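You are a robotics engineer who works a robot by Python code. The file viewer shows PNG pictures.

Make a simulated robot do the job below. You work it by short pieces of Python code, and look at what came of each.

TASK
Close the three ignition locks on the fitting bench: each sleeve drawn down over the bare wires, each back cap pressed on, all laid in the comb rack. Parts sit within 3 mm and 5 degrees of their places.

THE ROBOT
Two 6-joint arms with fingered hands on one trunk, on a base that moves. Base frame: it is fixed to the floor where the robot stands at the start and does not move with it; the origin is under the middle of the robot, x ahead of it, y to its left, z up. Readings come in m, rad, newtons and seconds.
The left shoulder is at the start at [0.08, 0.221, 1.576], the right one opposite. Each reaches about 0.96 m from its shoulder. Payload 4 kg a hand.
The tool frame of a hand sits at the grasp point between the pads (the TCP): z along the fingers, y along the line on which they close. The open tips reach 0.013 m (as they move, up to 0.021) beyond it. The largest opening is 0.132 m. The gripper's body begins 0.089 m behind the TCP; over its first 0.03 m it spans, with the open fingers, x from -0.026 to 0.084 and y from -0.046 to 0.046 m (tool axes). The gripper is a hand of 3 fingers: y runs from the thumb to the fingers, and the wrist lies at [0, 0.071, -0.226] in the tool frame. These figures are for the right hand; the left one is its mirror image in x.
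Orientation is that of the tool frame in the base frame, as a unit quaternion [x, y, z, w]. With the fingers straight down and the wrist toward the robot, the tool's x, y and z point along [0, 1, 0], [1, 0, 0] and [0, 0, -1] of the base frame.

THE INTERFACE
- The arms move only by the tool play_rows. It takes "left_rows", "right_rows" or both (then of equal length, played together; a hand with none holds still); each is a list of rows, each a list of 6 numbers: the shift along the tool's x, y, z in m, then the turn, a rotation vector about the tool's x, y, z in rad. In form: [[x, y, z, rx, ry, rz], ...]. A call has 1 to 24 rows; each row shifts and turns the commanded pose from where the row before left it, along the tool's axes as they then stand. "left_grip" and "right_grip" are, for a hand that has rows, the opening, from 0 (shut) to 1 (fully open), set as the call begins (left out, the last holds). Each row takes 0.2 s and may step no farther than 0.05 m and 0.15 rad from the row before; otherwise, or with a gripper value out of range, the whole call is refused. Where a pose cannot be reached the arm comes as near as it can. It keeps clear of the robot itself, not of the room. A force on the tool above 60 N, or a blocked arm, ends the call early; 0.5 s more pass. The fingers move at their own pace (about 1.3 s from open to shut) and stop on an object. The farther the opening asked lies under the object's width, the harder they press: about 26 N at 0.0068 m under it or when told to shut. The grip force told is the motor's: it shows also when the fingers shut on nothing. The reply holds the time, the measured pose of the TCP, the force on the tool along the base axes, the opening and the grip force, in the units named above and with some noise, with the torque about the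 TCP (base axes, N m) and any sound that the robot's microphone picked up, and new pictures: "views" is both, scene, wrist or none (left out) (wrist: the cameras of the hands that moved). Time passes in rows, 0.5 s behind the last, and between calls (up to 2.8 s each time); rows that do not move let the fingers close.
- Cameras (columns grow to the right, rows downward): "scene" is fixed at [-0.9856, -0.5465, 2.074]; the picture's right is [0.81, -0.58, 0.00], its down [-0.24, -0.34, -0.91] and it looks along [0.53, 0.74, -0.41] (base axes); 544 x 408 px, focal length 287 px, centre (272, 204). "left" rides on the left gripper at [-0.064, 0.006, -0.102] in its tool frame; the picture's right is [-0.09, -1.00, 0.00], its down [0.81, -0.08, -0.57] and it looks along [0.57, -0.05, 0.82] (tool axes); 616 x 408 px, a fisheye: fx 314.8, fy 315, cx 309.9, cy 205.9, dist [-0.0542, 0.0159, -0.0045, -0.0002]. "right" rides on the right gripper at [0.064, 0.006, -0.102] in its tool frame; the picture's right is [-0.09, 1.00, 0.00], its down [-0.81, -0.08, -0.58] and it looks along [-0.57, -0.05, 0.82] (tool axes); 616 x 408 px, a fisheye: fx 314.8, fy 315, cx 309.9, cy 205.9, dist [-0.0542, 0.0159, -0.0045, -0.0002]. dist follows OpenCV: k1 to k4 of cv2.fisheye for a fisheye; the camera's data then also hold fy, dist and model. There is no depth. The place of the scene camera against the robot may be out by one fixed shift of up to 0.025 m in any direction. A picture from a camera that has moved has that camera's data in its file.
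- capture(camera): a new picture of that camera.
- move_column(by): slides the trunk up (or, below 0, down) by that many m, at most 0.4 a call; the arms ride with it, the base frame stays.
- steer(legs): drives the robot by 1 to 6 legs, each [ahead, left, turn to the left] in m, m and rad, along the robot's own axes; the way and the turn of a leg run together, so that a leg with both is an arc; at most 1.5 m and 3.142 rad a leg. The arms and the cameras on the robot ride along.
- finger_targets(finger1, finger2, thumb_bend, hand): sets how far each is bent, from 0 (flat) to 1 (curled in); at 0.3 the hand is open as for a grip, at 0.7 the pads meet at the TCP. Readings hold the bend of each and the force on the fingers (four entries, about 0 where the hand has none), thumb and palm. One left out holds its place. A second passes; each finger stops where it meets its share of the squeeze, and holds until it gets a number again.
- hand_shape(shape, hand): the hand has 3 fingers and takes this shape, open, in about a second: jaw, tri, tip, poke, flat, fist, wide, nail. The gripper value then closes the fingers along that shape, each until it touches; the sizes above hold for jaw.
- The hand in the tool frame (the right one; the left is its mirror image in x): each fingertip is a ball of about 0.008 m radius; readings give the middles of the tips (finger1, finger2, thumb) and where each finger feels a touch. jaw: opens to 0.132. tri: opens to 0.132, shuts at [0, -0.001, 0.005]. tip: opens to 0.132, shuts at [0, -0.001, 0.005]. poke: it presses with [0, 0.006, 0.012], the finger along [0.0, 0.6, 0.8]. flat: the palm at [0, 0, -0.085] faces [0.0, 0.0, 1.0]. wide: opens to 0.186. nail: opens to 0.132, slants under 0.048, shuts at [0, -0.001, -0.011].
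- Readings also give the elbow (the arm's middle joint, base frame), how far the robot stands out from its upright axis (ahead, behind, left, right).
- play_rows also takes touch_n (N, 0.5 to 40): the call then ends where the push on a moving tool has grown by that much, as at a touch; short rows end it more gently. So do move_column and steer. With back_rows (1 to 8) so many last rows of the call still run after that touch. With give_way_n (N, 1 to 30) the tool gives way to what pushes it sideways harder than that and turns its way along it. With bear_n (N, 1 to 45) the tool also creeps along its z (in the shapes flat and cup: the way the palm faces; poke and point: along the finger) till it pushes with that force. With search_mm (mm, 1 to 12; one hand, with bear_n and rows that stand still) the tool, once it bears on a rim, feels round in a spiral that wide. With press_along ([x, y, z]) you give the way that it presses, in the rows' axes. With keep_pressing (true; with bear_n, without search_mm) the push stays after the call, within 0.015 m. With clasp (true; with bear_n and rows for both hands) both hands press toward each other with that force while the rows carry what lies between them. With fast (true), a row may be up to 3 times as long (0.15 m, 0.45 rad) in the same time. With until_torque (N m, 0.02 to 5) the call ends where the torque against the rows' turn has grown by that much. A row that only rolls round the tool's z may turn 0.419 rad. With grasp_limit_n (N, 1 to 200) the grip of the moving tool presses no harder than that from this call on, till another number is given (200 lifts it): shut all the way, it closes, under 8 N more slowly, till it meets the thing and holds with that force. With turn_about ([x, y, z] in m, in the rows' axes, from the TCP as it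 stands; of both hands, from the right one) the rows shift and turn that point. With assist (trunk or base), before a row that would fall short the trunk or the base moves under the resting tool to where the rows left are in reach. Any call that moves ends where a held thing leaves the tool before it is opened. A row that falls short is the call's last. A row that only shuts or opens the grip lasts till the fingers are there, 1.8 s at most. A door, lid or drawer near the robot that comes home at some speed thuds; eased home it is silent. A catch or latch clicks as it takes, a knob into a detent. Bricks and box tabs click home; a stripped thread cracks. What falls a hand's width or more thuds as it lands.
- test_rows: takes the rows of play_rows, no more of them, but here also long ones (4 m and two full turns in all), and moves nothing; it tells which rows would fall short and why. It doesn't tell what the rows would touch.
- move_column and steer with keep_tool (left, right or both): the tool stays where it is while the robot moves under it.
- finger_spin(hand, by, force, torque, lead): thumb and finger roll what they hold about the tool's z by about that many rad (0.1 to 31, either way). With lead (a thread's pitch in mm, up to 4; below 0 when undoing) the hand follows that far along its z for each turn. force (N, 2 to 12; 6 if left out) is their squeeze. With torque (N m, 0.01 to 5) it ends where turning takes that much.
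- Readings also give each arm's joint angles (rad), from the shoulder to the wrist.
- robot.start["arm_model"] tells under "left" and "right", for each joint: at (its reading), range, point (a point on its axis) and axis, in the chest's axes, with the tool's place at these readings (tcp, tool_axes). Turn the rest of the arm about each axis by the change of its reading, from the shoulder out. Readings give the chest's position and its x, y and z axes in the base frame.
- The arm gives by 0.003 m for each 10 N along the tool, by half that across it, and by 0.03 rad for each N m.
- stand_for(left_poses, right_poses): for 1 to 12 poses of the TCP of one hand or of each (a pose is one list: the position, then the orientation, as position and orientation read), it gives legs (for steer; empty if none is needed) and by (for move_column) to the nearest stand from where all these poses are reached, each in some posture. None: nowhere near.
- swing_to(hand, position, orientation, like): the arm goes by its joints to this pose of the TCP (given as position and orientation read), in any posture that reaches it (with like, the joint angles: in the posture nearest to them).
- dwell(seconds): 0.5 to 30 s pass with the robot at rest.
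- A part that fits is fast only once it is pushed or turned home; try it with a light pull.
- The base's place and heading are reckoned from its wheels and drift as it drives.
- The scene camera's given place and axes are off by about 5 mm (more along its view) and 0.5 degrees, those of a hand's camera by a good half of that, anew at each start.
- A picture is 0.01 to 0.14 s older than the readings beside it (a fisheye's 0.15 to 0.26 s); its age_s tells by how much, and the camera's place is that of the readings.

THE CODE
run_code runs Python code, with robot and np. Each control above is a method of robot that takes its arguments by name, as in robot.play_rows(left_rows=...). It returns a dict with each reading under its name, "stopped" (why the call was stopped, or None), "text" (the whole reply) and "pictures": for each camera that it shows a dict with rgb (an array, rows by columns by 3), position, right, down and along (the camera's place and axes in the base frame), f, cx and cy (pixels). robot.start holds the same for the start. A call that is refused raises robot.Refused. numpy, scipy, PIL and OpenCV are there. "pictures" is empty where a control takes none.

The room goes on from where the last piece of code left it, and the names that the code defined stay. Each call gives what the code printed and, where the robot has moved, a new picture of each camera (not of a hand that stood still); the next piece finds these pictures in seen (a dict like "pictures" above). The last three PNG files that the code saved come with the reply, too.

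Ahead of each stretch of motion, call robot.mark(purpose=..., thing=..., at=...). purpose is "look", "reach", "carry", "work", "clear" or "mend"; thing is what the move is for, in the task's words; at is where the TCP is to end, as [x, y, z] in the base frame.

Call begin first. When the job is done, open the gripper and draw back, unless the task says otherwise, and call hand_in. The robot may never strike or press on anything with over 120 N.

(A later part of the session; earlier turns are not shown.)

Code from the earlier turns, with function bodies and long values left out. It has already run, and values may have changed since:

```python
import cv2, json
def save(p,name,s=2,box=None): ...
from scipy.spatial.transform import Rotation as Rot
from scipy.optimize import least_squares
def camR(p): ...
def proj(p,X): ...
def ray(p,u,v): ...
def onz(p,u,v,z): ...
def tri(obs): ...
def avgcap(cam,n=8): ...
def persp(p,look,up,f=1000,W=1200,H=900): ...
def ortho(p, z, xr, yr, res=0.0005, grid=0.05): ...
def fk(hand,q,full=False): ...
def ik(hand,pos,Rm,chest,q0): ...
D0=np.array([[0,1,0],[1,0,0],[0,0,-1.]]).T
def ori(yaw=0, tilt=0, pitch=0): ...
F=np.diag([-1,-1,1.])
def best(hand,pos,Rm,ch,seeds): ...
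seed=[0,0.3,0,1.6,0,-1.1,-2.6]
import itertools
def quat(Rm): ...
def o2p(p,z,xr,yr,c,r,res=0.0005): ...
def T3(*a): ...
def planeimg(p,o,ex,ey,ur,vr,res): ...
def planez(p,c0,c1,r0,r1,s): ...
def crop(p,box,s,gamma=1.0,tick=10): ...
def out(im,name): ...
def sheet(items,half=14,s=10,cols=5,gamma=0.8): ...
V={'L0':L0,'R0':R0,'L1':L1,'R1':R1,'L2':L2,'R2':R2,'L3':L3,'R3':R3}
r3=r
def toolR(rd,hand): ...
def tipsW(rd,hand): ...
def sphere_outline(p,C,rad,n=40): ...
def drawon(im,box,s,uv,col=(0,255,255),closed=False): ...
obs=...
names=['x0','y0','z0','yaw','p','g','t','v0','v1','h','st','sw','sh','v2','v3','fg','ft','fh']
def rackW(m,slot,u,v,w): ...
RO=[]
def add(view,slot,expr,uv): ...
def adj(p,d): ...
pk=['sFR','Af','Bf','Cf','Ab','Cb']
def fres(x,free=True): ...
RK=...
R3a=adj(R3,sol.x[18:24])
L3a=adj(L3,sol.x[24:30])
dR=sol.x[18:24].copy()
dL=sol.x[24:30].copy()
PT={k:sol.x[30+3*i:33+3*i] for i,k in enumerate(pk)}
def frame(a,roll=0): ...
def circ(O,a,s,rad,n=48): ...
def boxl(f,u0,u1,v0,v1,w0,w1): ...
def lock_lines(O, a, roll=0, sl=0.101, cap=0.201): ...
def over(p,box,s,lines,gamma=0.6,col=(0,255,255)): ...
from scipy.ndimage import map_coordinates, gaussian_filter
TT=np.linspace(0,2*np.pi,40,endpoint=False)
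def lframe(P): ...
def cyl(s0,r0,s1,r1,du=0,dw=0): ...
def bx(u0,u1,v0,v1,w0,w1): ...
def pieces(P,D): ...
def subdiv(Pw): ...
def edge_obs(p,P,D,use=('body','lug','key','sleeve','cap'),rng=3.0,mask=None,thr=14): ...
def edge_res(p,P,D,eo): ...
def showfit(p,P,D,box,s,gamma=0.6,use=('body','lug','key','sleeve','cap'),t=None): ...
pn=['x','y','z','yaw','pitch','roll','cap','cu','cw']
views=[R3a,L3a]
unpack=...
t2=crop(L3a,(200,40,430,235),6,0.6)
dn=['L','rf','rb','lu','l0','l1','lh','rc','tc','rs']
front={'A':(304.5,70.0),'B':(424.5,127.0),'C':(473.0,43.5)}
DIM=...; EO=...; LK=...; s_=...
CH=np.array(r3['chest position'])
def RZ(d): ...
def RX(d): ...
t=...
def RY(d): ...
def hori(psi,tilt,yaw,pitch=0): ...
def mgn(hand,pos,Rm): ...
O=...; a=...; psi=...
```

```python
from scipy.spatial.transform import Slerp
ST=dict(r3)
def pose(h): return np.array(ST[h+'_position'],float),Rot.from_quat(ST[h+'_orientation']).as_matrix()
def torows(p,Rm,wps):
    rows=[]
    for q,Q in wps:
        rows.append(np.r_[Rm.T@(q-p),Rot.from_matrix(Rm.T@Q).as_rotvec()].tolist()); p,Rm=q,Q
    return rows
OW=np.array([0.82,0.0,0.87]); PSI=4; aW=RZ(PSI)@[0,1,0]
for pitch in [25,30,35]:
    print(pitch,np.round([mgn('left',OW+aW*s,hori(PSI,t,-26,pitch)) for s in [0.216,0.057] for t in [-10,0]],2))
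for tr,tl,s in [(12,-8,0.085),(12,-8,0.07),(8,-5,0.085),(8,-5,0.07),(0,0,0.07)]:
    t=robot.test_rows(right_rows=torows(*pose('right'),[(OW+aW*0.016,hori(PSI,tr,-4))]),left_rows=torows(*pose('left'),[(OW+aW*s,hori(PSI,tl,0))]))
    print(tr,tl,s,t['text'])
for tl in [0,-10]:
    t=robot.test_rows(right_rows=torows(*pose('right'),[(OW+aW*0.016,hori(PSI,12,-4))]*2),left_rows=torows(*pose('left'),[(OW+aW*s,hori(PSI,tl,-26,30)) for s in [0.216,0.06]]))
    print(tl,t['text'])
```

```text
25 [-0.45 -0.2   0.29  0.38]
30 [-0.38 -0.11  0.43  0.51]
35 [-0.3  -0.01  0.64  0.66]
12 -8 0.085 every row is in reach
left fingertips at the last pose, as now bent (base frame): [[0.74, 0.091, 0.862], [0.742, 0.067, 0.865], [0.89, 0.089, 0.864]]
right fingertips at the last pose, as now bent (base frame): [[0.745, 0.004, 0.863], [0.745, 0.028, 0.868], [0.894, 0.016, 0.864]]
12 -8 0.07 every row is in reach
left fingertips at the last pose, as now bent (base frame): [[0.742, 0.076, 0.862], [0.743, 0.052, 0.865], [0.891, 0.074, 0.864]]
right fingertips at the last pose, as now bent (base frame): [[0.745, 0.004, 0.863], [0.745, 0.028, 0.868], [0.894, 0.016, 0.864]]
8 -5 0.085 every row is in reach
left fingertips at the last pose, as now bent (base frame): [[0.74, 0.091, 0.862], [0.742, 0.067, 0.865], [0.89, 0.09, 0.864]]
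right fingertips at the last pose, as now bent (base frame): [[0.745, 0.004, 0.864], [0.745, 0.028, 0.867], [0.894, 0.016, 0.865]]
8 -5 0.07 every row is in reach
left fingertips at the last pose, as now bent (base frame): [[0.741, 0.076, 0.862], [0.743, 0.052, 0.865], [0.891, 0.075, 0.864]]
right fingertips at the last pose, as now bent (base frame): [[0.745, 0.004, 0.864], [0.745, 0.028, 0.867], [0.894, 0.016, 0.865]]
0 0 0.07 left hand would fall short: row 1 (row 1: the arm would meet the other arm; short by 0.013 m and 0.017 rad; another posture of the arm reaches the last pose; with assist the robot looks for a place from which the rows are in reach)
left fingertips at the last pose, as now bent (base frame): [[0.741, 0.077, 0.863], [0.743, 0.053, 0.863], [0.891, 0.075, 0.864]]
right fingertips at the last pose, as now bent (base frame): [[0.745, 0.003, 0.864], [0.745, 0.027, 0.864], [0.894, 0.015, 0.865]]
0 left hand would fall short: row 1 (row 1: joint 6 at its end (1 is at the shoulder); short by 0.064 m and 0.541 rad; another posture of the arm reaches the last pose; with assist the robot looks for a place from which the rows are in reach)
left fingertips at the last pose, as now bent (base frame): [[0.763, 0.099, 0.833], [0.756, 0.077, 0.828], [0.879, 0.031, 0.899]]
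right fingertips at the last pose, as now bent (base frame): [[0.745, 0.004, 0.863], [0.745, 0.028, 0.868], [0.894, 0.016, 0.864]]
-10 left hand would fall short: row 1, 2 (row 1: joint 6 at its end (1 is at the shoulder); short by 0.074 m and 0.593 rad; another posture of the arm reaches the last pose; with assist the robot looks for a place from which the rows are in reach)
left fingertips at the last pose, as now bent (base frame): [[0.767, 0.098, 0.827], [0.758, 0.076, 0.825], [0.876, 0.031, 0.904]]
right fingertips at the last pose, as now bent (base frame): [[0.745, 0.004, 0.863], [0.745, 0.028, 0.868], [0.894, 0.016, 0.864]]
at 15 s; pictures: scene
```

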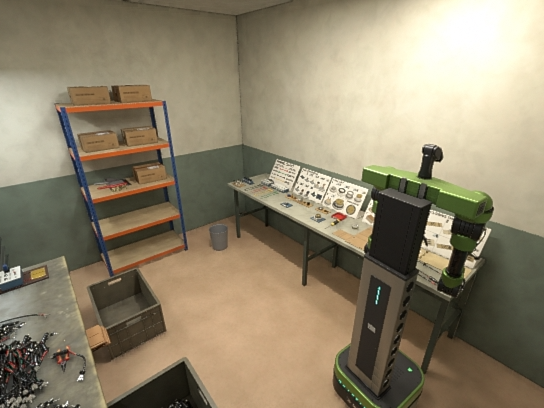

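```python
for O in [(0.74,0.0,0.87),(0.77,0.0,0.87),(0.77,-0.02,0.87)]:
  for psi in [6,10]:
    O=np.array(O); a=RZ(psi)@[0,1,0]
    print(O,psi,'R',round(mgn('right',O+a*0.016,hori(psi,8,-4)),2))
    for pitch in [20,28,35]:
        qs=[ik('left',O+a*s,hori(psi,0,-26,pitch),CH,seed) for s in [0.216,0.06]]
        print('    ',pitch,[(np.round(q[[0,4,5,6]],2).tolist(),round(e,3)) for q,e,m in qs])
```

```text
[0.74 0.   0.87] 6 R 0.26
     20 [([-0.44, -0.28, -0.67, -2.99], np.float64(0.0)), ([-0.88, -0.68, -0.95, -2.5], np.float64(0.0))]
     28 [([-0.51, -0.58, -0.51, -2.72], np.float64(0.0)), ([-0.95, -0.91, -0.89, -2.33], np.float64(0.0))]
     35 [([-0.58, -0.99, -0.44, -2.34], np.float64(0.0)), ([-1.01, -1.13, -0.87, -2.16], np.float64(0.0))]
[0.74 0.   0.87] 10 R 0.17
     20 [([-0.53, -0.48, -0.72, -2.75], np.float64(0.0)), ([-0.91, -0.75, -1.02, -2.41], np.float64(0.0))]
     28 [([-0.62, -0.81, -0.62, -2.46], np.float64(0.0)), ([-0.98, -0.97, -0.98, -2.25], np.float64(0.0))]
     35 [([-0.71, -1.15, -0.61, -2.14], np.float64(0.0)), ([-1.04, -1.17, -0.97, -2.11], np.float64(0.0))]
[0.77 0.   0.87] 6 R 0.22
     20 [([-0.42, -0.28, -0.69, -3.0], np.float64(0.007)), ([-0.81, -0.63, -0.91, -2.57], np.float64(0.0))]
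     28 [([-0.44, -0.44, -0.51, -2.88], np.float64(0.0)), ([-0.87, -0.86, -0.83, -2.39], np.float64(0.0))]
     35 [([-0.49, -0.82, -0.39, -2.54], np.float64(0.0)), ([-0.92, -1.09, -0.8, -2.21], np.float64(0.0))]
[0.77 0.   0.87] 10 R 0.13
     20 [([-0.46, -0.39, -0.72, -2.86], np.float64(0.0)), ([-0.84, -0.7, -0.97, -2.47], np.float64(0.0))]
     28 [([-0.53, -0.68, -0.59, -2.61], np.float64(0.0)), ([-0.91, -0.93, -0.92, -2.31], np.float64(0.0))]
     35 [([-0.6, -1.04, -0.53, -2.28], np.float64(0.0)), ([-0.96, -1.14, -0.9, -2.15], np.float64(0.0))]
[ 0.77 -0.02  0.87] 6 R 0.16
     20 [([-0.46, -0.3, -0.71, -2.97], np.float64(0.0)), ([-0.85, -0.66, -0.93, -2.53], np.float64(0.0))]
     28 [([-0.52, -0.56, -0.56, -2.75], np.float64(0.0)), ([-0.91, -0.89, -0.86, -2.36], np.float64(0.0))]
     35 [([-0.58, -0.92, -0.47, -2.42], np.float64(0.0)), ([-0.96, -1.11, -0.83, -2.19], np.float64(0.0))]
[ 0.77 -0.02  0.87] 10 R 0.07
     20 [([-0.54, -0.47, -0.76, -2.76], np.float64(0.0)), ([-0.88, -0.73, -1.0, -2.44], np.float64(0.0))]
     28 [([-0.61, -0.76, -0.65, -2.51], np.float64(0.0)), ([-0.94, -0.95, -0.95, -2.29], np.float64(0.0))]
     35 [([-0.68, -1.08, -0.61, -2.23], np.float64(0.0)), ([-1.0, -1.15, -0.93, -2.14], np.float64(0.0))]
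at 15 s; pictures: none, as the robot has not moved
```

```python
def ease(n):
    t=np.arange(1,n+1)/n
    return t if n<3 else 0.25*t+0.75*(t*t*(3-2*t))
def path(p0,R0,wps,n):
    # through way points (position, rotation), eased in time, corners rounded
    P=[p0]+[np.array(w[0],float) for w in wps]; Q=[R0]+[w[1] for w in wps]
    d=[max(np.linalg.norm(P[i+1]-P[i]),0.25*Rot.from_matrix(Q[i].T@Q[i+1]).magnitude(),1e-6) for i in range(len(wps))]
    s=np.r_[0,np.cumsum(d)]/sum(d); sl=Slerp(s,Rot.from_matrix(Q)); t=np.clip(ease(n),0,1); t[-1]=s[-1]
    return [(np.array([np.interp(x,s,np.array(P)[:,k]) for k in range(3)]),sl(min(x,s[-1])).as_matrix()) for x in t]
def need(p0,R0,wps,v=0.03,w=0.11):
    P=[p0]+[np.array(x[0],float) for x in wps]; Q=[R0]+[x[1] for x in wps]
    return max(2,int(np.ceil(1.375*sum(max(np.linalg.norm(P[i+1]-P[i])/v,Rot.from_matrix(Q[i].T@Q[i+1]).magnitude()/w) for i in range(len(wps))))))
LOG=[]
def take(r,show=True):
    global ST
    ST=dict(r); LOG.append(r)
    if show:
        print('t',r['clock'],'stopped:',r['stopped'],[l for l in r['text'].split('\n') if not l.startswith(('left_','right_','chest','stands','robot x','trunk','clock'))])
        for h in ['left','right']:
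            print(' ',h,r[h+'_position'],'F',r[h+'_wrist_force'],'T',r[h+'_torque'],'gap',r[h+'_finger_gap'],'grip',r[h+'_grip_force'],'ff',r[h+'_finger forces'],'bend',r[h+'_bend'])
    return r
def go(left=None,right=None,n=None,v=0.03,w=0.11,hold=0,test=False,show=True,**kw):
    T={h:x for h,x in [('left',left),('right',right)] if x is not None}
    if n is None: n=min(24-hold,max(need(*pose(h),x,v,w) for h,x in T.items()))
    a={h+'_rows':torows(*pose(h),path(*pose(h),x,n))+[[0.]*6]*hold for h,x in T.items()}
    t=robot.test_rows(**a)['text']
    if test or not t.startswith('every row'):
        print(t); return None
    r=take(robot.play_rows(**a,**kw),show)
    if show:
        for h,x in T.items():
            p,Rm=pose(h); print('  err',h,np.round((p-x[-1][0])*1000,1),np.round(np.degrees(Rot.from_matrix(Rm@x[-1][1].T).as_rotvec()),2))
    return r
OW=np.array([0.75,0.0,0.88]); PSI=9; aW=RZ(PSI)@[0,1,0]
UP=np.array([0,0,1.])
def graspR(P,s=0.0165,dz=0.0015,zt=0.0085):
    O,Rm=lframe(P); Q=hori(np.degrees(P['yaw']),8,-4)
    return O+Rm[:,1]*s+UP*dz-Q[:,2]*zt,Q
gp,gQ=graspR(LK['A'])
QL=hori(PSI,0,-26,25)
pLready=OW+aW*0.218-QL[:,2]*0.055
robot.mark(purpose='reach',thing='ignition lock',at=gp.tolist())
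r=go(right=[(gp+UP*0.035,gQ)],left=[(pLready,QL)],right_grip=0.26,left_grip=0.26,views='wrist')
for h in ['right','left']:
    p=r['pictures'][h]; Rm=toolR(r,h); print(h,Rm.T@(p['position']-r[h+'_position']),camR(p)@Rm,r[h+'_fingertips'],r[h+'_joint angles'])
```

```text
t 17.2 stopped: None ["left joints allow a turn about the tool's z of: [0.175, -1.745]", "right joints allow a turn about the tool's z of: [1.396, -0.349]"]
  left [0.693, 0.2106, 0.9281] F [-0.1, -0.3, 0.5] T [0.01, -0.05, 0.01] gap 0.0341 grip 0.0 ff [0.1, 0.0, 0.0, 0.1, 0.1, 0.0] bend [0.6, 0.6, 0.59]
  right [0.8184, 0.0042, 0.8585] F [0.0, 0.4, -0.2] T [0.04, -0.01, 0.0] gap 0.0346 grip 0.0 ff [0.1, 0.1, 0.0, 0.0, 0.0, 0.0] bend [0.6, 0.6, 0.6]
  err left [ 0.1 -1.1 -1.7] [-0.01 -0.17 -0.09]
  err right [-1.7 -1.3 -0.4] [-0.03  0.19  0.08]
right [ 0.0642  0.0049 -0.1013] [[-0.0929  0.9957 -0.0001]
 [-0.8129 -0.0759 -0.5775]
 [-0.575  -0.0535  0.8164]] [[0.0122, 0.0253, 0.0051], [-0.0117, 0.0256, 0.0048], [-0.0002, -0.0265, 0.0038]] [-0.312, -0.037, 0.0, 1.843, -0.229, -1.145, -2.571]
left [-0.0632  0.005  -0.1041] [[-0.0917 -0.9958  0.0025]
 [ 0.8149 -0.0765 -0.5745]
 [ 0.5722 -0.0507  0.8185]] [[-0.0117, 0.0248, 0.0058], [0.0118, 0.0252, 0.0053], [0.0, -0.0261, 0.0044]] [-0.614, -0.581, 0.0, 2.334, -0.586, -0.78, -2.697]
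at 17 s; pictures: scene, right, left
```

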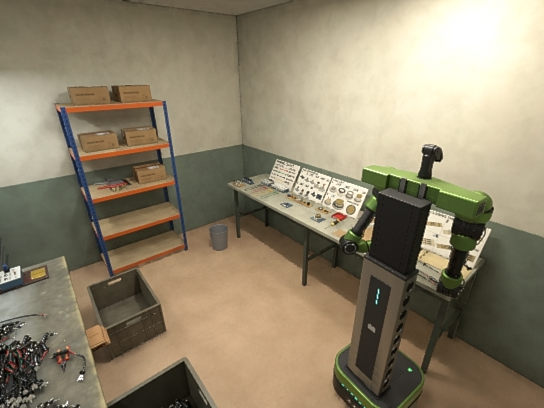

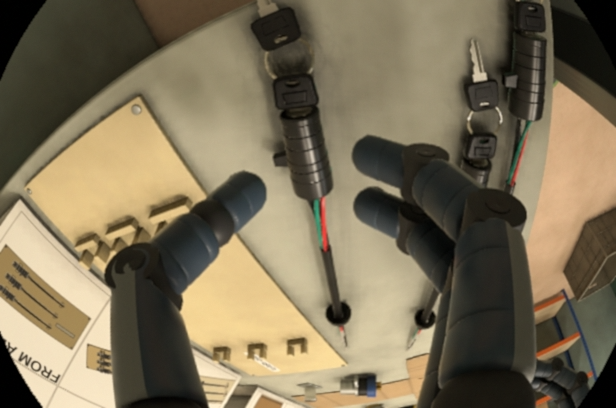

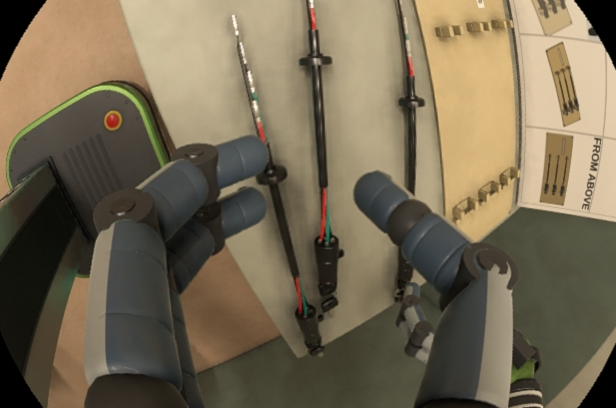

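```python
r4=ST
R4=avgcap('right',16); L4=avgcap('left',16)
print(R4['position']-r4['pictures']['right']['position'],L4['position']-r4['pictures']['left']['position'])
def rack_lines(m):
    Ls=[]
    for s in range(3):
        f=lambda a,b,c,s=s:rackW(m,s,a,b,c)
        for sg in [-1,1]:
            Ls+=boxl(f,sg*m['g'],sg*(m['g']+m['t']),m['v0'],m['v1'],0,m['h'])+boxl(f,sg*m['fg'],sg*(m['fg']+m['ft']),m['v2'],m['v3'],0,m['fh'])
        Ls+=boxl(f,-m['sw'],m['sw'],-m['st'],0,0,m['sh'])
    return Ls
def full(p,box,s,locks,rd=None,gamma=0.6,rack=True):
    t=over(p,box,s,rack_lines(RK) if rack else [],gamma,col=(255,0,255))
    for P in locks: showfit(p,P,DIM,box,s,t=t)
    if rd is not None:
        for h in ['left','right']:
            for C in tipsW(rd,h): drawon(t,box,s,sphere_outline(p,C,0.008),(255,255,0))
    return t
out(full(adj(R4,dR),(60,20,560,380),3,LK.values(),r4),'a.png')
out(full(adj(L4,dL),(200,10,540,370),3.5,LK.values(),r4),'b.png')
```

```text
[-0. -0. -0.] [-0. -0. -0.]
at 17 s; pictures: a.png, b.png
```

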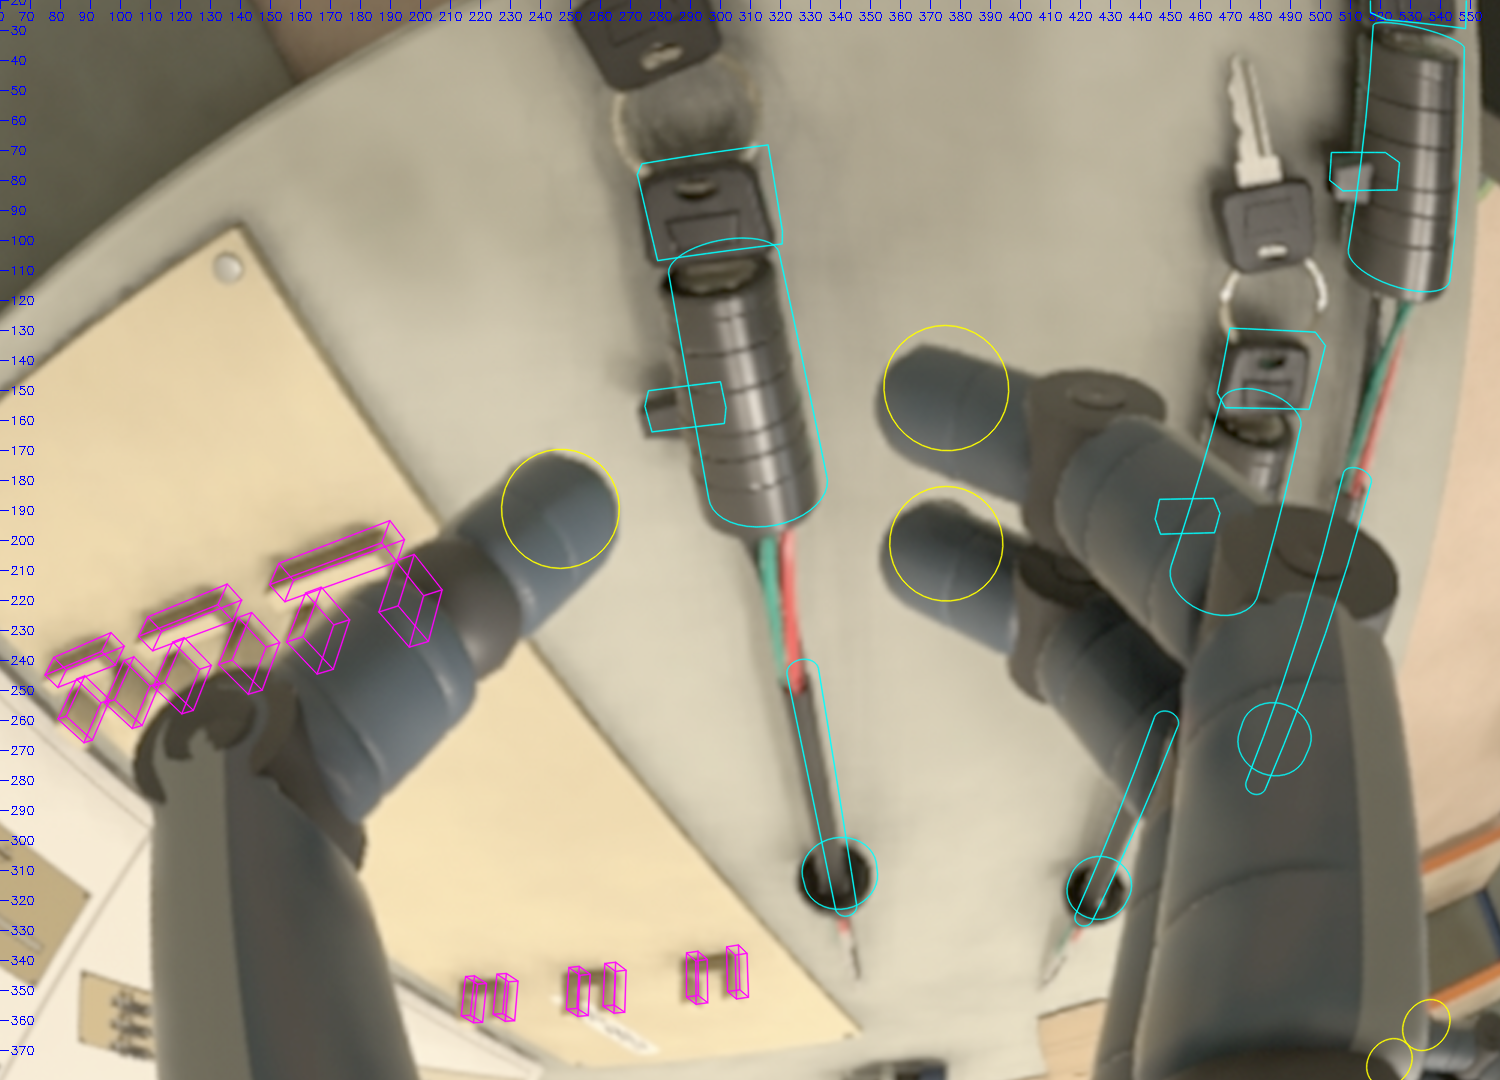

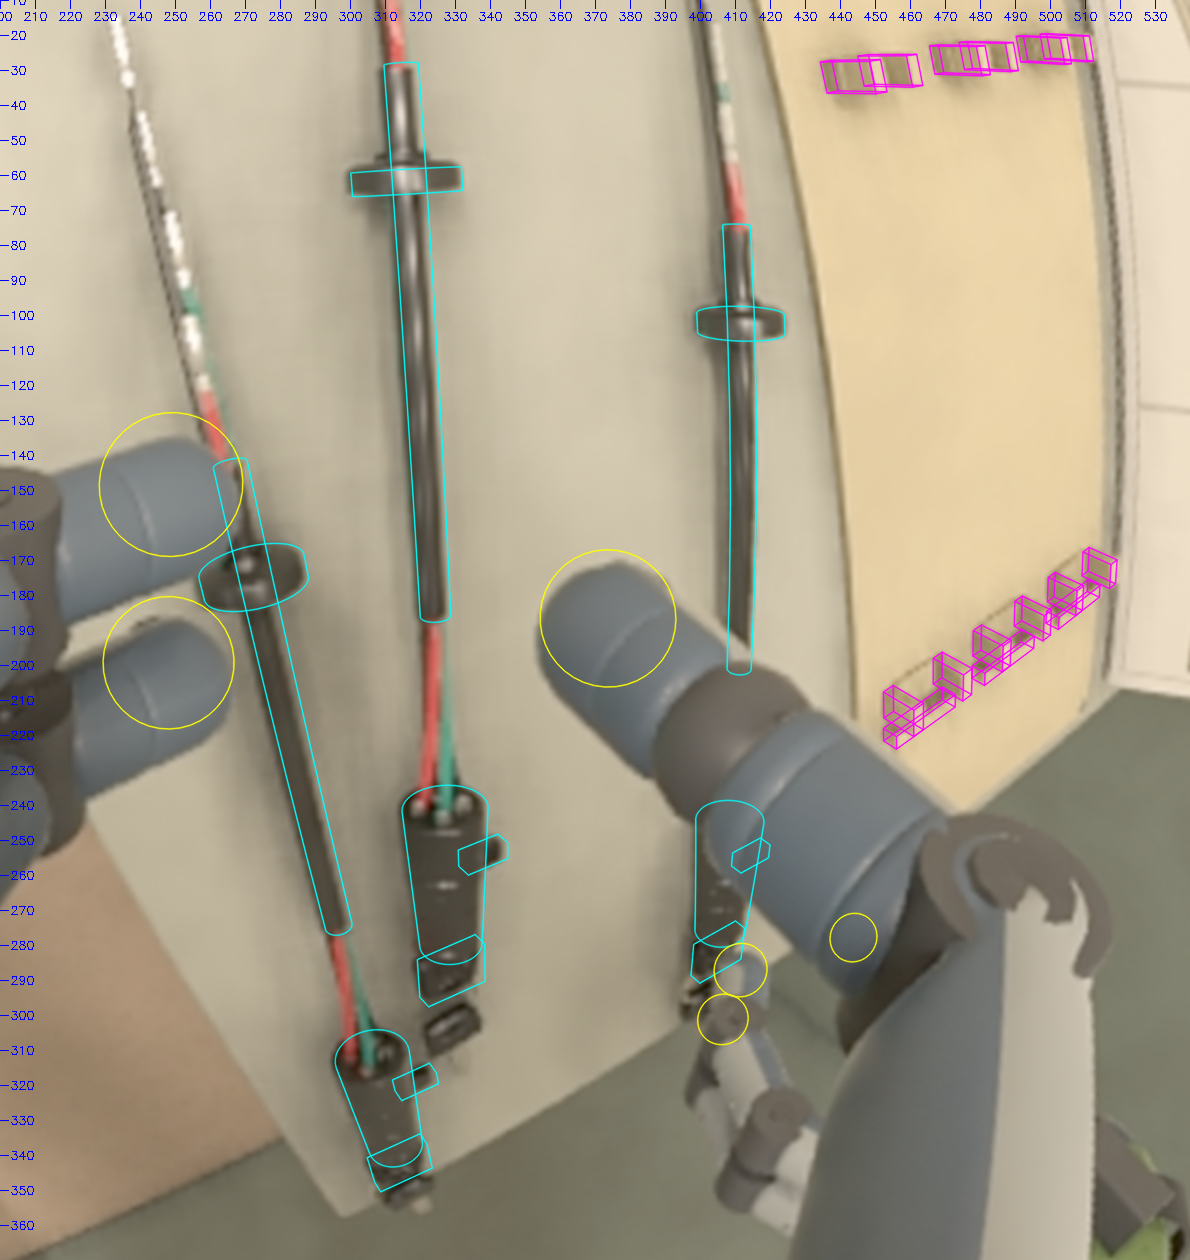

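```python
it=[]
for nm,p in [('R4',adj(R4,dR)),('L4',adj(L4,dL))]:
    for k,X in [('sFR',PT['sFR']),('Af',PT['Af']),('Ab',PT['Ab']),('Bf',PT['Bf']),('Cf',PT['Cf']),('Ofr',lframe(LK['A'])[0])]:
        u,v=proj(p,X); it.append((k+' '+nm,p,u,v))
out(sheet([it[i] for i in [0,1,2,4,5,6,8,9,10]]),'a.png')
out(crop(R4,(65,185,215,275),9),'b.png')
out(np.vstack([crop(L4,(425,10,525,45),12),crop(L4,(425,160,525,230),12)]),'c.png')
```

```text
at 17 s; pictures: a.png, b.png, c.png
```

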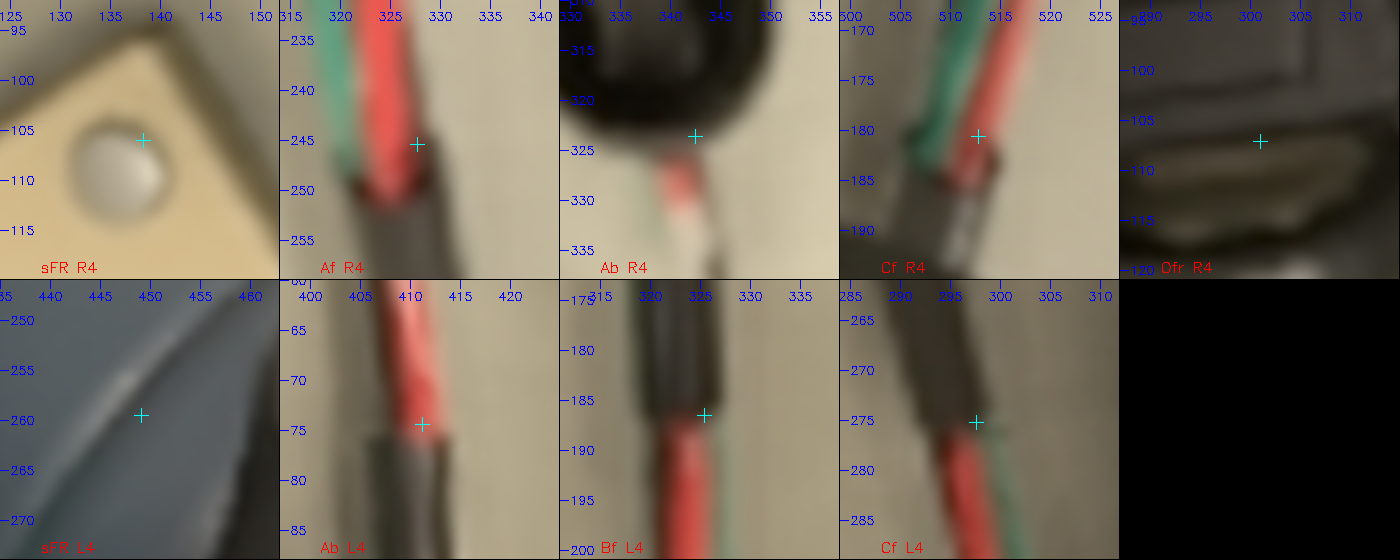

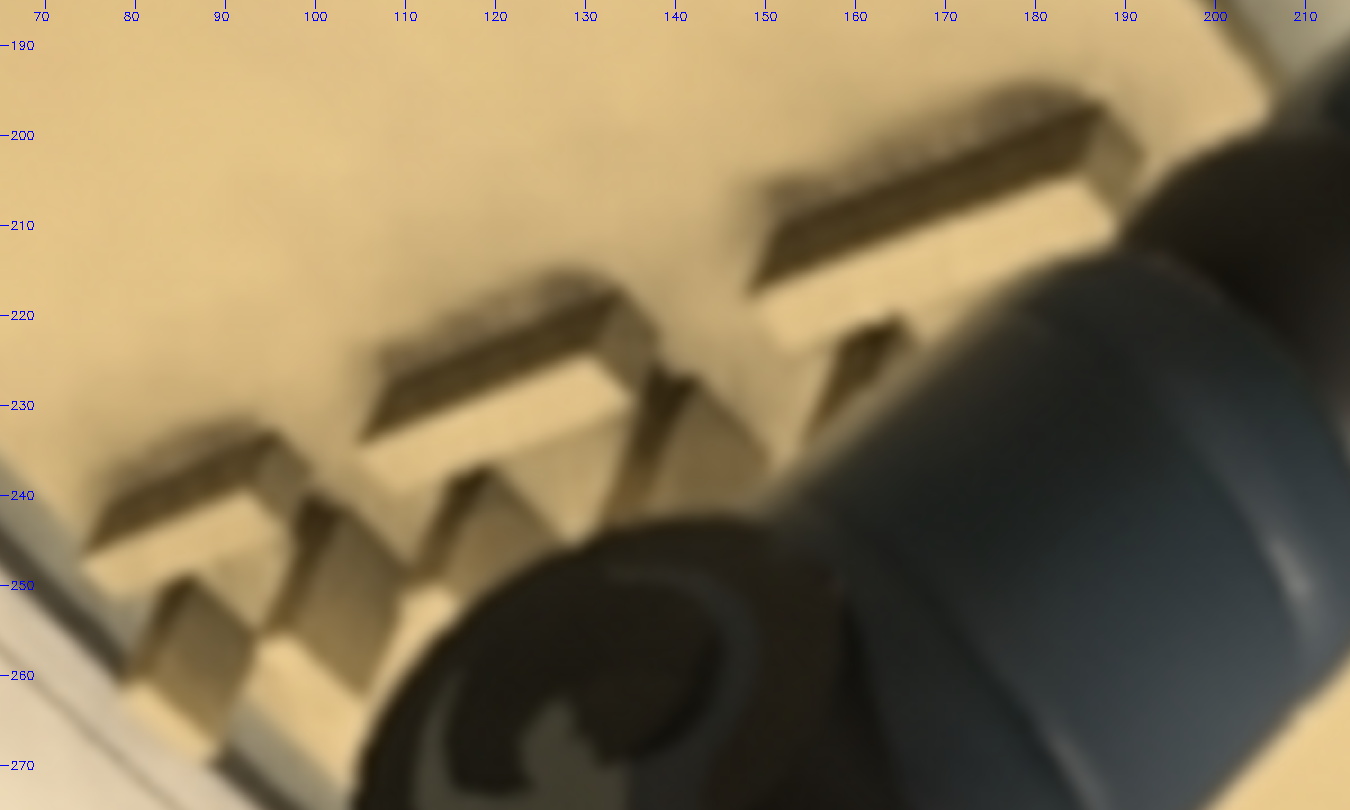

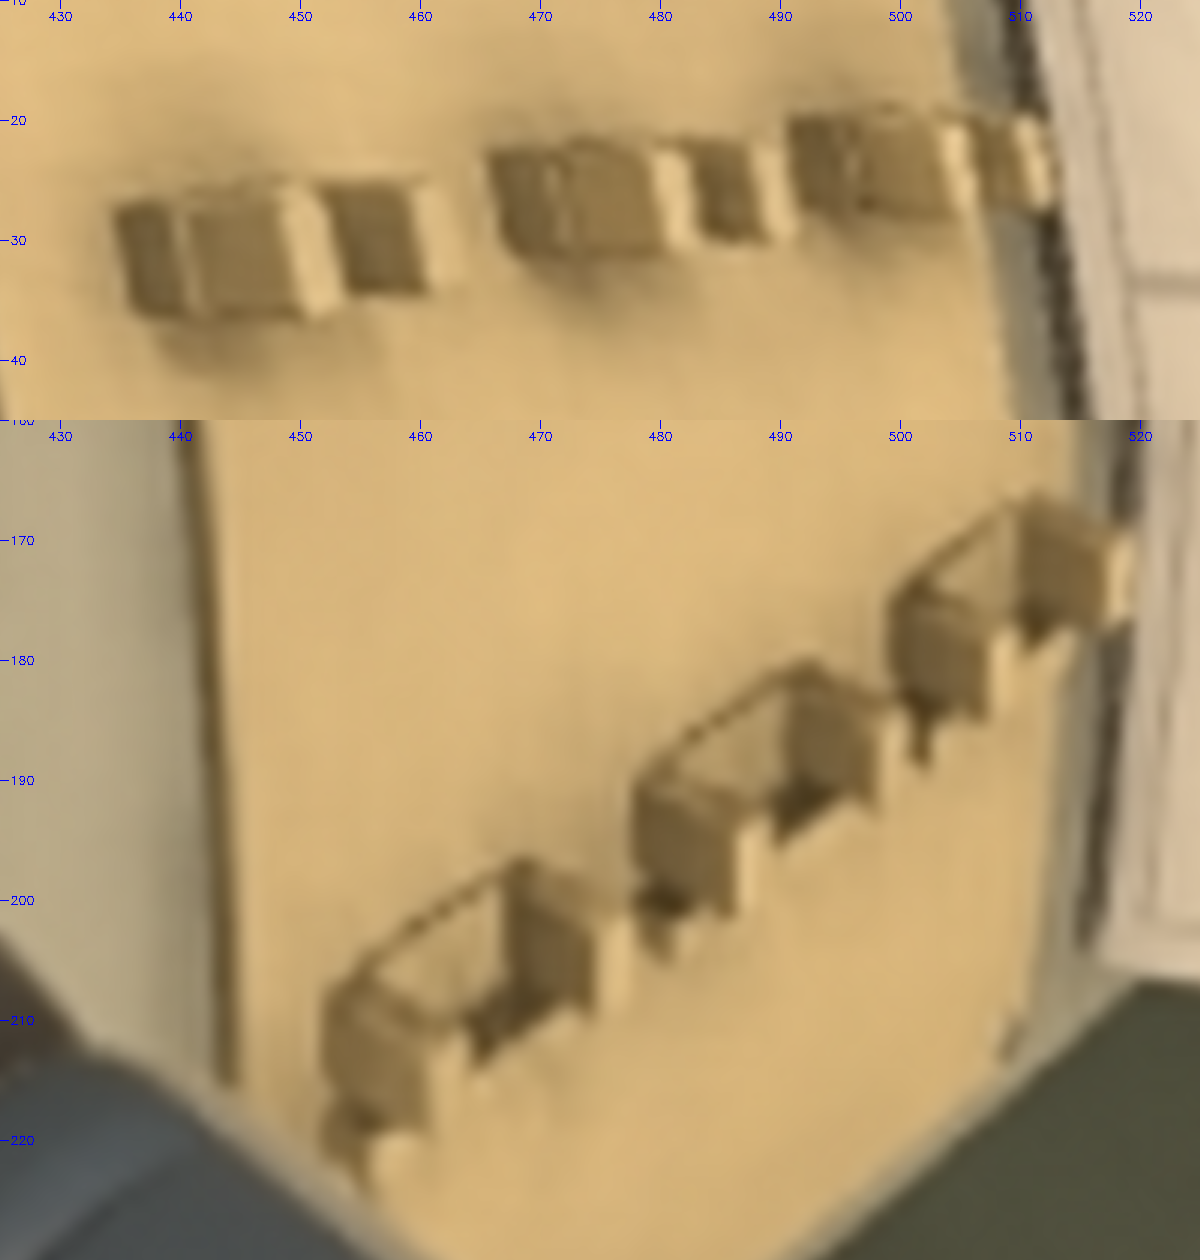

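```python
V.update(R4=R4,L4=L4)
for k,uv in [('sFR',(135.8,109.2)),('Af',(325.0,248.2)),('Ab',(340.5,325.3)),('Cf',(510.2,183.3))]: obs[k]['R4']=uv
for k,uv in [('Ab',(410.0,75.7)),('Bf',(322.9,186.8)),('Cf',(295.6,275.9))]: obs[k]['L4']=uv
for s,e,uv in [(0,'sw,-st,sh',(148,218)),(0,'-sw,-st,sh',(184.8,204.3)),(0,'-sw,-st,0',(187.7,196.2)),(0,'-sw,0,0',(192.5,202.3)),
 (1,'sw,-st,sh',(104.8,234.5)),(1,'-sw,-st,sh',(130.7,224.4)),(1,'-sw,0,sh',(135.6,229.7)),(1,'-sw,-st,0',(134.2,216.8)),(1,'-g-t,v0,0',(142,226.3)),
 (2,'sw,-st,sh',(74.3,247.2)),(2,'-sw,-st,sh',(92.6,239.5)),(2,'-sw,-st,0',(95.6,232.7)),(2,'g,v0,h',(81.2,260.5)),(2,'g,v1,h',(88.8,269)),(2,'-g-t,v0,h',(97,255.5)),(2,'-g-t,v1,0',(110.7,249))]: add('R4',s,e,uv)
for s,e,uv in [(0,'-fg-ft,v3,0',(434.3,26.8)),(0,'-fg-ft,v2,0',(436,36.3)),(0,'-fg-ft,v3,fh',(448.2,26.3)),(0,'-fg-ft,v2,fh',(450,36.6)),(0,'fg,v3,fh',(459.2,25)),(0,'fg,v2,fh',(460.7,34.6)),
 (1,'-fg-ft,v3,0',(465.4,22.2)),(1,'-fg-ft,v3,fh',(479.2,22)),(1,'-fg-ft,v2,fh',(480.8,31.2)),(1,'fg,v2,fh',(488.8,30.2)),(2,'-fg-ft,v3,0',(490.4,19.7)),(2,'-fg-ft,v2,fh',(504.9,28.1)),
 (0,'-g-t,v1,0',(452,207.8)),(0,'-g-t,v1,h',(460.7,212.3)),(0,'g,v1,h',(474.6,202.5)),(0,'g,v0,h',(474.2,210.2)),(1,'-g-t,v1,0',(477.6,190.3)),(1,'-g-t,v1,h',(486.6,194.2)),(1,'-g-t,v0,h',(486.2,201.8)),(2,'-g-t,v1,0',(498.8,175)),(2,'-g-t,v1,h',(507.6,178.4)),(2,'g,v0,h',(517,177.3))]: add('L4',s,e,uv)
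VN=['R3','L3','R4','L4']
USE={('R3',n):('body','lug','sleeve','cap') for n in 'ABC'}; USE.update({('L3',n):('body','lug','sleeve','cap') for n in 'ABC'})
USE.update({('R4','A'):('body','lug','sleeve','cap'),('R4','C'):('body','lug'),('L4','B'):('body','lug','sleeve','cap'),('L4','C'):('body','lug'),('L4','A'):('cap',)})
front2={('R3',n):front[n] for n in 'ABC'}; front2[('R4','A')]=(299.3,110.3)
pn2=pn+['sl']; dn2=dn+['Ls']
def un2(x):
    i=0; m=dict(zip(names,x)); i+=18; D=dict(DIM); D.update(zip(dn2,x[i:])); i+=len(dn2); Ps={}
    for n in 'ABC': Ps[n]=dict(LK[n]); Ps[n].update(zip(pn2,x[i:])); i+=len(pn2)
    scr=x[i:i+3]; i+=3; mt={'R':x[i:i+6],'L':x[i+6:i+12]}; i+=12; nz=x[i:].reshape(-1,6)
    W={v:adj(V[v],mt[v[0]]+nz[j]) for j,v in enumerate(VN)}
    return m,D,Ps,scr,mt,nz,W
xx=np.r_[[RK[k] for k in names],[DIM[k] for k in dn2],[LK[n][k] for n in 'ABC' for k in pn2],PT['sFR'],dR,dL,np.zeros(24)]
def fr2(x):
    m,D,Ps,scr,mt,nz,W=un2(x)
    rr=[(proj(W[v],rackW(m,s,*eval(e,{},m)))-uv)/0.4 for v,s,e,uv in RO]
    for k in pk:
        if k=='sFR': X=scr
        else:
            O,Rm=lframe(Ps[k[0]]); X=O+Rm[:,1]*(Ps[k[0]]['sl']+(D['Ls'] if k[1]=='b' else 0))
        rr+=[(proj(W[v],X)-obs[k][v])/0.4 for v in VN if v in obs[k]]
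    rr+=[(proj(W[v],lframe(Ps[n])[0])-uv)/0.7 for (v,n),uv in front2.items()]
    rr+=[edge_res(W[v],Ps[n],D,e)/1.0 for (v,n),e in EO.items()]
    return np.r_[np.concatenate(rr),np.r_[mt['R'],mt['L']]/np.tile([0.002]*3+[0.004]*3,2),(nz/np.array([0.0005]*3+[0.001]*3)).ravel(),[Ps[n][k]*2000 for n in Ps for k in('cu','cw')]]
EO={}
for it_ in range(3):
    if it_:
        m,D,Ps,scr,mt,nz,W=un2(xx); EO={(v,n):edge_obs(W[v],Ps[n],D,use=u,rng=2.2) for (v,n),u in USE.items()}
    x_prev=xx.copy()
    s_=least_squares(lambda x:np.r_[fr2(x),(x-x_prev)*10],xx,loss='soft_l1',f_scale=1.0,x_scale=1e-3,max_nfev=15); xx=s_.x
RK,DIM,LK,scr,MT,nz,W=un2(xx)
print({k:round(float(v),4) for k,v in RK.items()}); print({k:round(float(v),4) for k,v in DIM.items()},np.std(s_.fun))
for n in LK: print(n,{k:round(float(v),4) for k,v in LK[n].items()})
print(MT,nz)
for v,h in [('R4','right'),('L4','left')]:
    p=W[v]; Rm=toolR(r4,h); print(h,Rm.T@(p['position']-r4[h+'_position']),camR(p)@Rm)
out(full(W['R4'],(200,60,450,260),6,LK.values(),r4),'a.png')
```

```text
{'x0': 0.9712, 'y0': 0.0356, 'z0': 0.8067, 'yaw': 0.0732, 'p': 0.0523, 'g': 0.0113, 't': 0.0052, 'v0': 0.0046, 'v1': 0.0161, 'h': 0.0155, 'st': 0.0056, 'sw': 0.0168, 'sh': 0.0072, 'v2': 0.2189, 'v3': 0.2286, 'fg': 0.0059, 'ft': 0.0047, 'fh': 0.0191}
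{'L': 0.0466, 'rf': 0.009, 'rb': 0.0113, 'lu': 0.0179, 'l0': 0.024, 'l1': 0.0298, 'lh': 0.0022, 'rc': 0.0117, 'tc': 0.0052, 'rs': 0.0036, 'Ls': 0.1269, 'k0': 0.003, 'k1': 0.018, 'kw': 0.0098, 'kh': 0.0025} 0.4358037661802353
A {'x': 0.8185, 'y': -0.011, 'z': 0.8136, 'yaw': -0.1162, 'pitch': -0.0029, 'roll': -0.1025, 'sl': 0.1023, 'cap': 0.2011, 'cu': 0.0001, 'cw': -0.0004}
B {'x': 0.7239, 'y': 0.0445, 'z': 0.8134, 'yaw': -0.164, 'pitch': -0.0036, 'roll': -0.1102, 'sl': 0.1009, 'cap': 0.2008, 'cu': -0.0003, 'cw': 0.0002}
C {'x': 0.6882, 'y': -0.0319, 'z': 0.8131, 'yaw': -0.0681, 'pitch': 0.0075, 'roll': -0.0429, 'sl': 0.1015, 'cap': 0.2006, 'cu': -0.0005, 'cw': -0.0013}
{'R': array([ 0.0001, -0.001 , -0.0013, -0.0013, -0.0037, -0.0014]), 'L': array([-0.0003, -0.0005,  0.0014,  0.0007,  0.0003,  0.0038])} [[-0.0003  0.0006  0.      0.001   0.001  -0.0001]
 [-0.0004  0.0001 -0.0005 -0.0009  0.0002 -0.0005]
 [ 0.0003 -0.001  -0.0001 -0.0013 -0.0017  0.0001]
 [ 0.0003 -0.0001  0.0009  0.001  -0.0001  0.0008]]
right [ 0.0666  0.0055 -0.1013] [[-0.0908  0.9959 -0.0053]
 [-0.8143 -0.0773 -0.5752]
 [-0.5733 -0.048   0.818 ]]
left [-0.0623  0.0049 -0.1019] [[-0.0954 -0.9954  0.0053]
 [ 0.8136 -0.081  -0.5758]
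 [ 0.5736 -0.0506  0.8176]]
at 17 s; pictures: a.png
```

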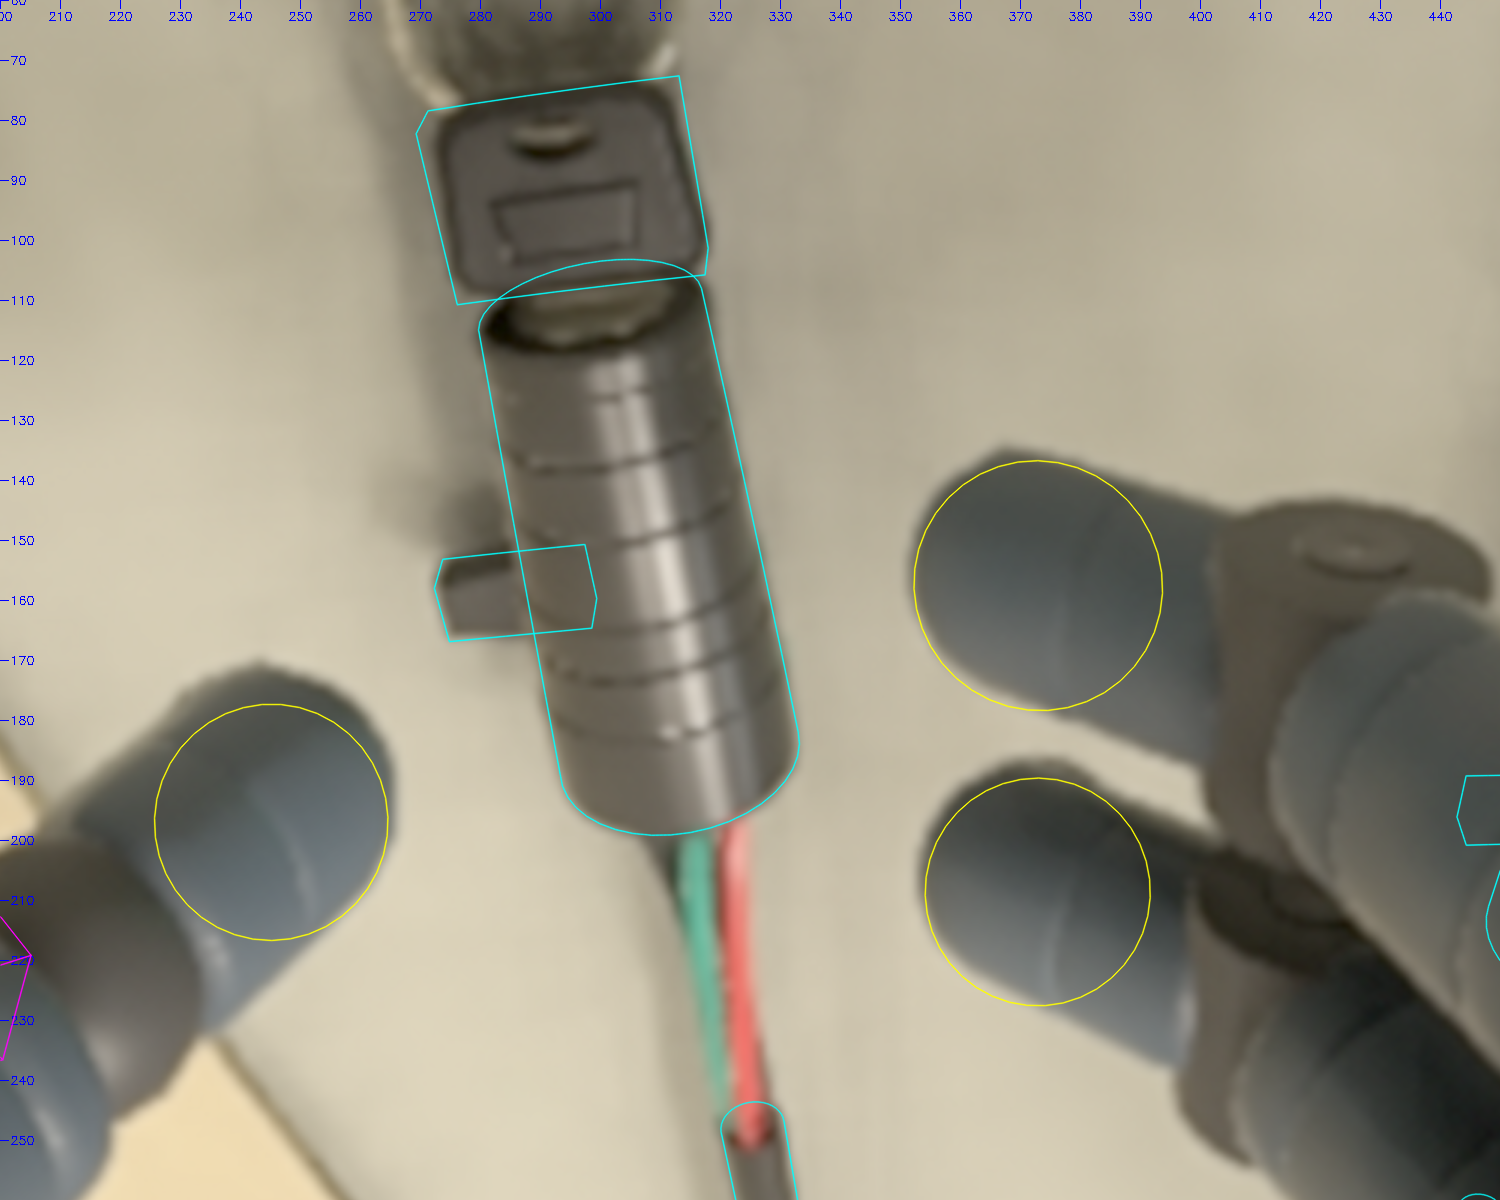

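```python
MOUNT={}
for v,h in [('R4','right'),('L4','left')]:
    p=W[v]; Rm=toolR(r4,h); MOUNT[h]=(Rm.T@(p['position']-r4[h+'_position']),camR(p)@Rm)
def graspR(P,s=0.0160,dz=0.0012,zt=0.005):
    O,Rm=lframe(P); Q=hori(np.degrees(P['yaw']),8,-4)
    return O+Rm[:,1]*s+UP*dz-Q[:,2]*zt+Q[:,1]*0.0005,Q
gp,gQ=graspR(LK['A']); print(gp)
robot.mark(purpose='reach',thing='ignition lock',at=gp.tolist())
r=go(right=[(gp,gQ)],n=5)
if r and r['stopped'] is None and np.linalg.norm(pose('right')[0]-gp)<0.002 and abs(r['right_wrist_force'][2])<3:
    r=take(robot.play_rows(right_rows=[[0.]*6],right_grip=0.0)); print(r['right_fingertips'])
```

```text
[0.8198 0.0042 0.8197]
t 18.7 stopped: None ["right joints allow a turn about the tool's z of: [1.571, -0.349]"]
  left [0.6933, 0.2106, 0.9275] F [-0.5, -0.4, -0.2] T [-0.01, -0.02, 0.01] gap 0.0341 grip 0.1 ff [0.1, 0.1, 0.0, 0.0, 0.0, 0.0] bend [0.6, 0.6, 0.59]
  right [0.8204, 0.0043, 0.8202] F [0.0, 0.3, 1.0] T [0.01, -0.02, 0.02] gap 0.0345 grip 0.2 ff [0.0, 0.0, 0.0, 0.0, 0.1, 0.0] bend [0.6, 0.6, 0.6]
  err right [0.6 0.1 0.5] [0.13 0.17 0.09]
t 20.2 stopped: None ["right joints allow a turn about the tool's z of: [1.571, -0.349]"]
  left [0.6933, 0.2106, 0.9275] F [0.9, -1.0, 0.5] T [-0.02, -0.02, 0.01] gap 0.0341 grip 0.1 ff [0.1, 0.0, 0.0, 0.0, 0.0, 0.0] bend [0.6, 0.6, 0.59]
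  right [0.82, 0.0044, 0.8198] F [-0.1, -0.2, -0.4] T [-0.04, 0.01, 0.01] gap 0.0147 grip 26.0 ff [8.0, 8.4, 0.1, 0.1, 16.5, 0.1] bend [0.65, 0.64, 0.66]
[[0.0125, 0.0158, 0.0056], [-0.0124, 0.0181, 0.0057], [0.0, -0.0142, 0.0034]]
at 20 s; pictures: scene, right
```

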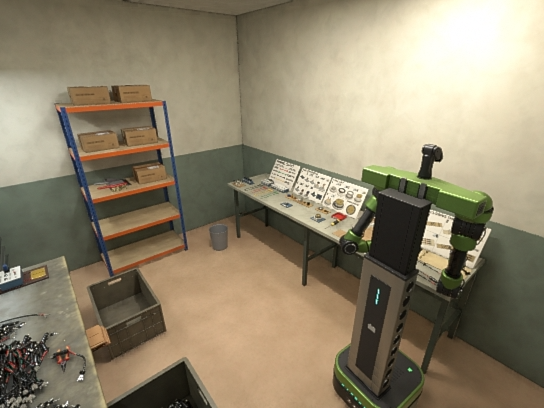

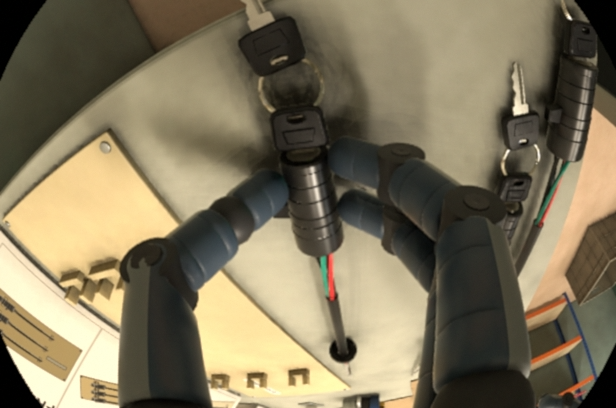

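```python
PW=dict(x=OW[0],y=OW[1],z=OW[2],yaw=np.radians(PSI),pitch=0,roll=0)
wp,wQ=graspR(PW)
def liftR():
    p,Q=pose('right')
    robot.mark(purpose='carry',thing='ignition lock',at=wp.tolist())
    mid=p+UP*0.032; mid2=0.7*p+0.3*wp; mid2[2]=wp[2]-0.008
    Qm=Slerp([0,1],Rot.from_matrix([Q,wQ]))(0.3).as_matrix()
    return go(right=[(mid,Q),(mid2,Qm),(wp,wQ)],n=9)
r=liftR()
```

```text
t 22.8 stopped: None ["right joints allow a turn about the tool's z of: [1.396, 0.0]"]
  left [0.6932, 0.2106, 0.9275] F [-0.1, -0.4, 1.0] T [-0.03, 0.01, 0.02] gap 0.0341 grip 0.1 ff [0.0, 0.0, 0.1, 0.0, 0.0, 0.1] bend [0.6, 0.6, 0.59]
  right [0.7471, 0.0137, 0.8863] F [-0.2, 0.2, -0.9] T [-0.03, 0.0, -0.01] gap 0.0152 grip 26.2 ff [12.6, 11.2, 0.0, 0.0, 23.0, 0.0] bend [0.66, 0.64, 0.66]
  err right [-0.  -1.4  0.1] [ 0.   -0.09 -0.05]
at 23 s; pictures: scene, right
```

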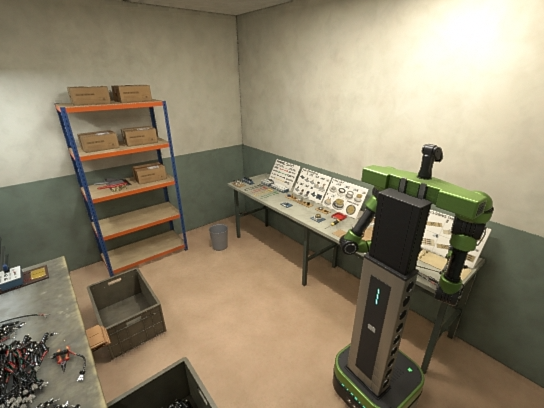

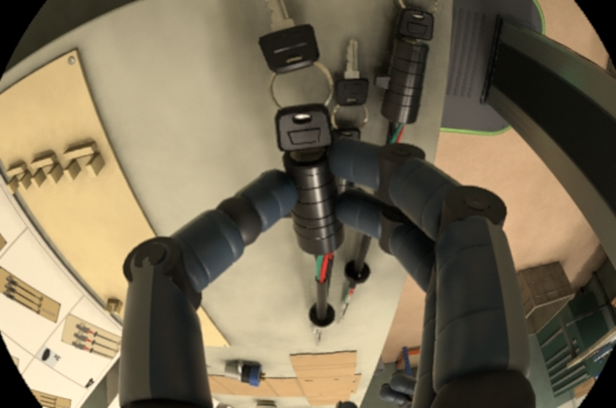

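```python
def cams(n=12):
    R_=avgcap('right',n); L_=avgcap('left',n)
    return adj(R_,MT['R']),adj(L_,MT['L'])
R5,L5=cams()
out(crop(L5,(150,0,500,408),3,0.7),'a.png'); out(crop(R5,(230,60,430,360),4,0.6),'b.png')
print(ST['right_fingertips'])
```

```text
[[0.0117, 0.0151, 0.0048], [-0.0127, 0.0167, 0.0052], [0.0, -0.0123, 0.0031]]
at 23 s; pictures: a.png, b.png
```

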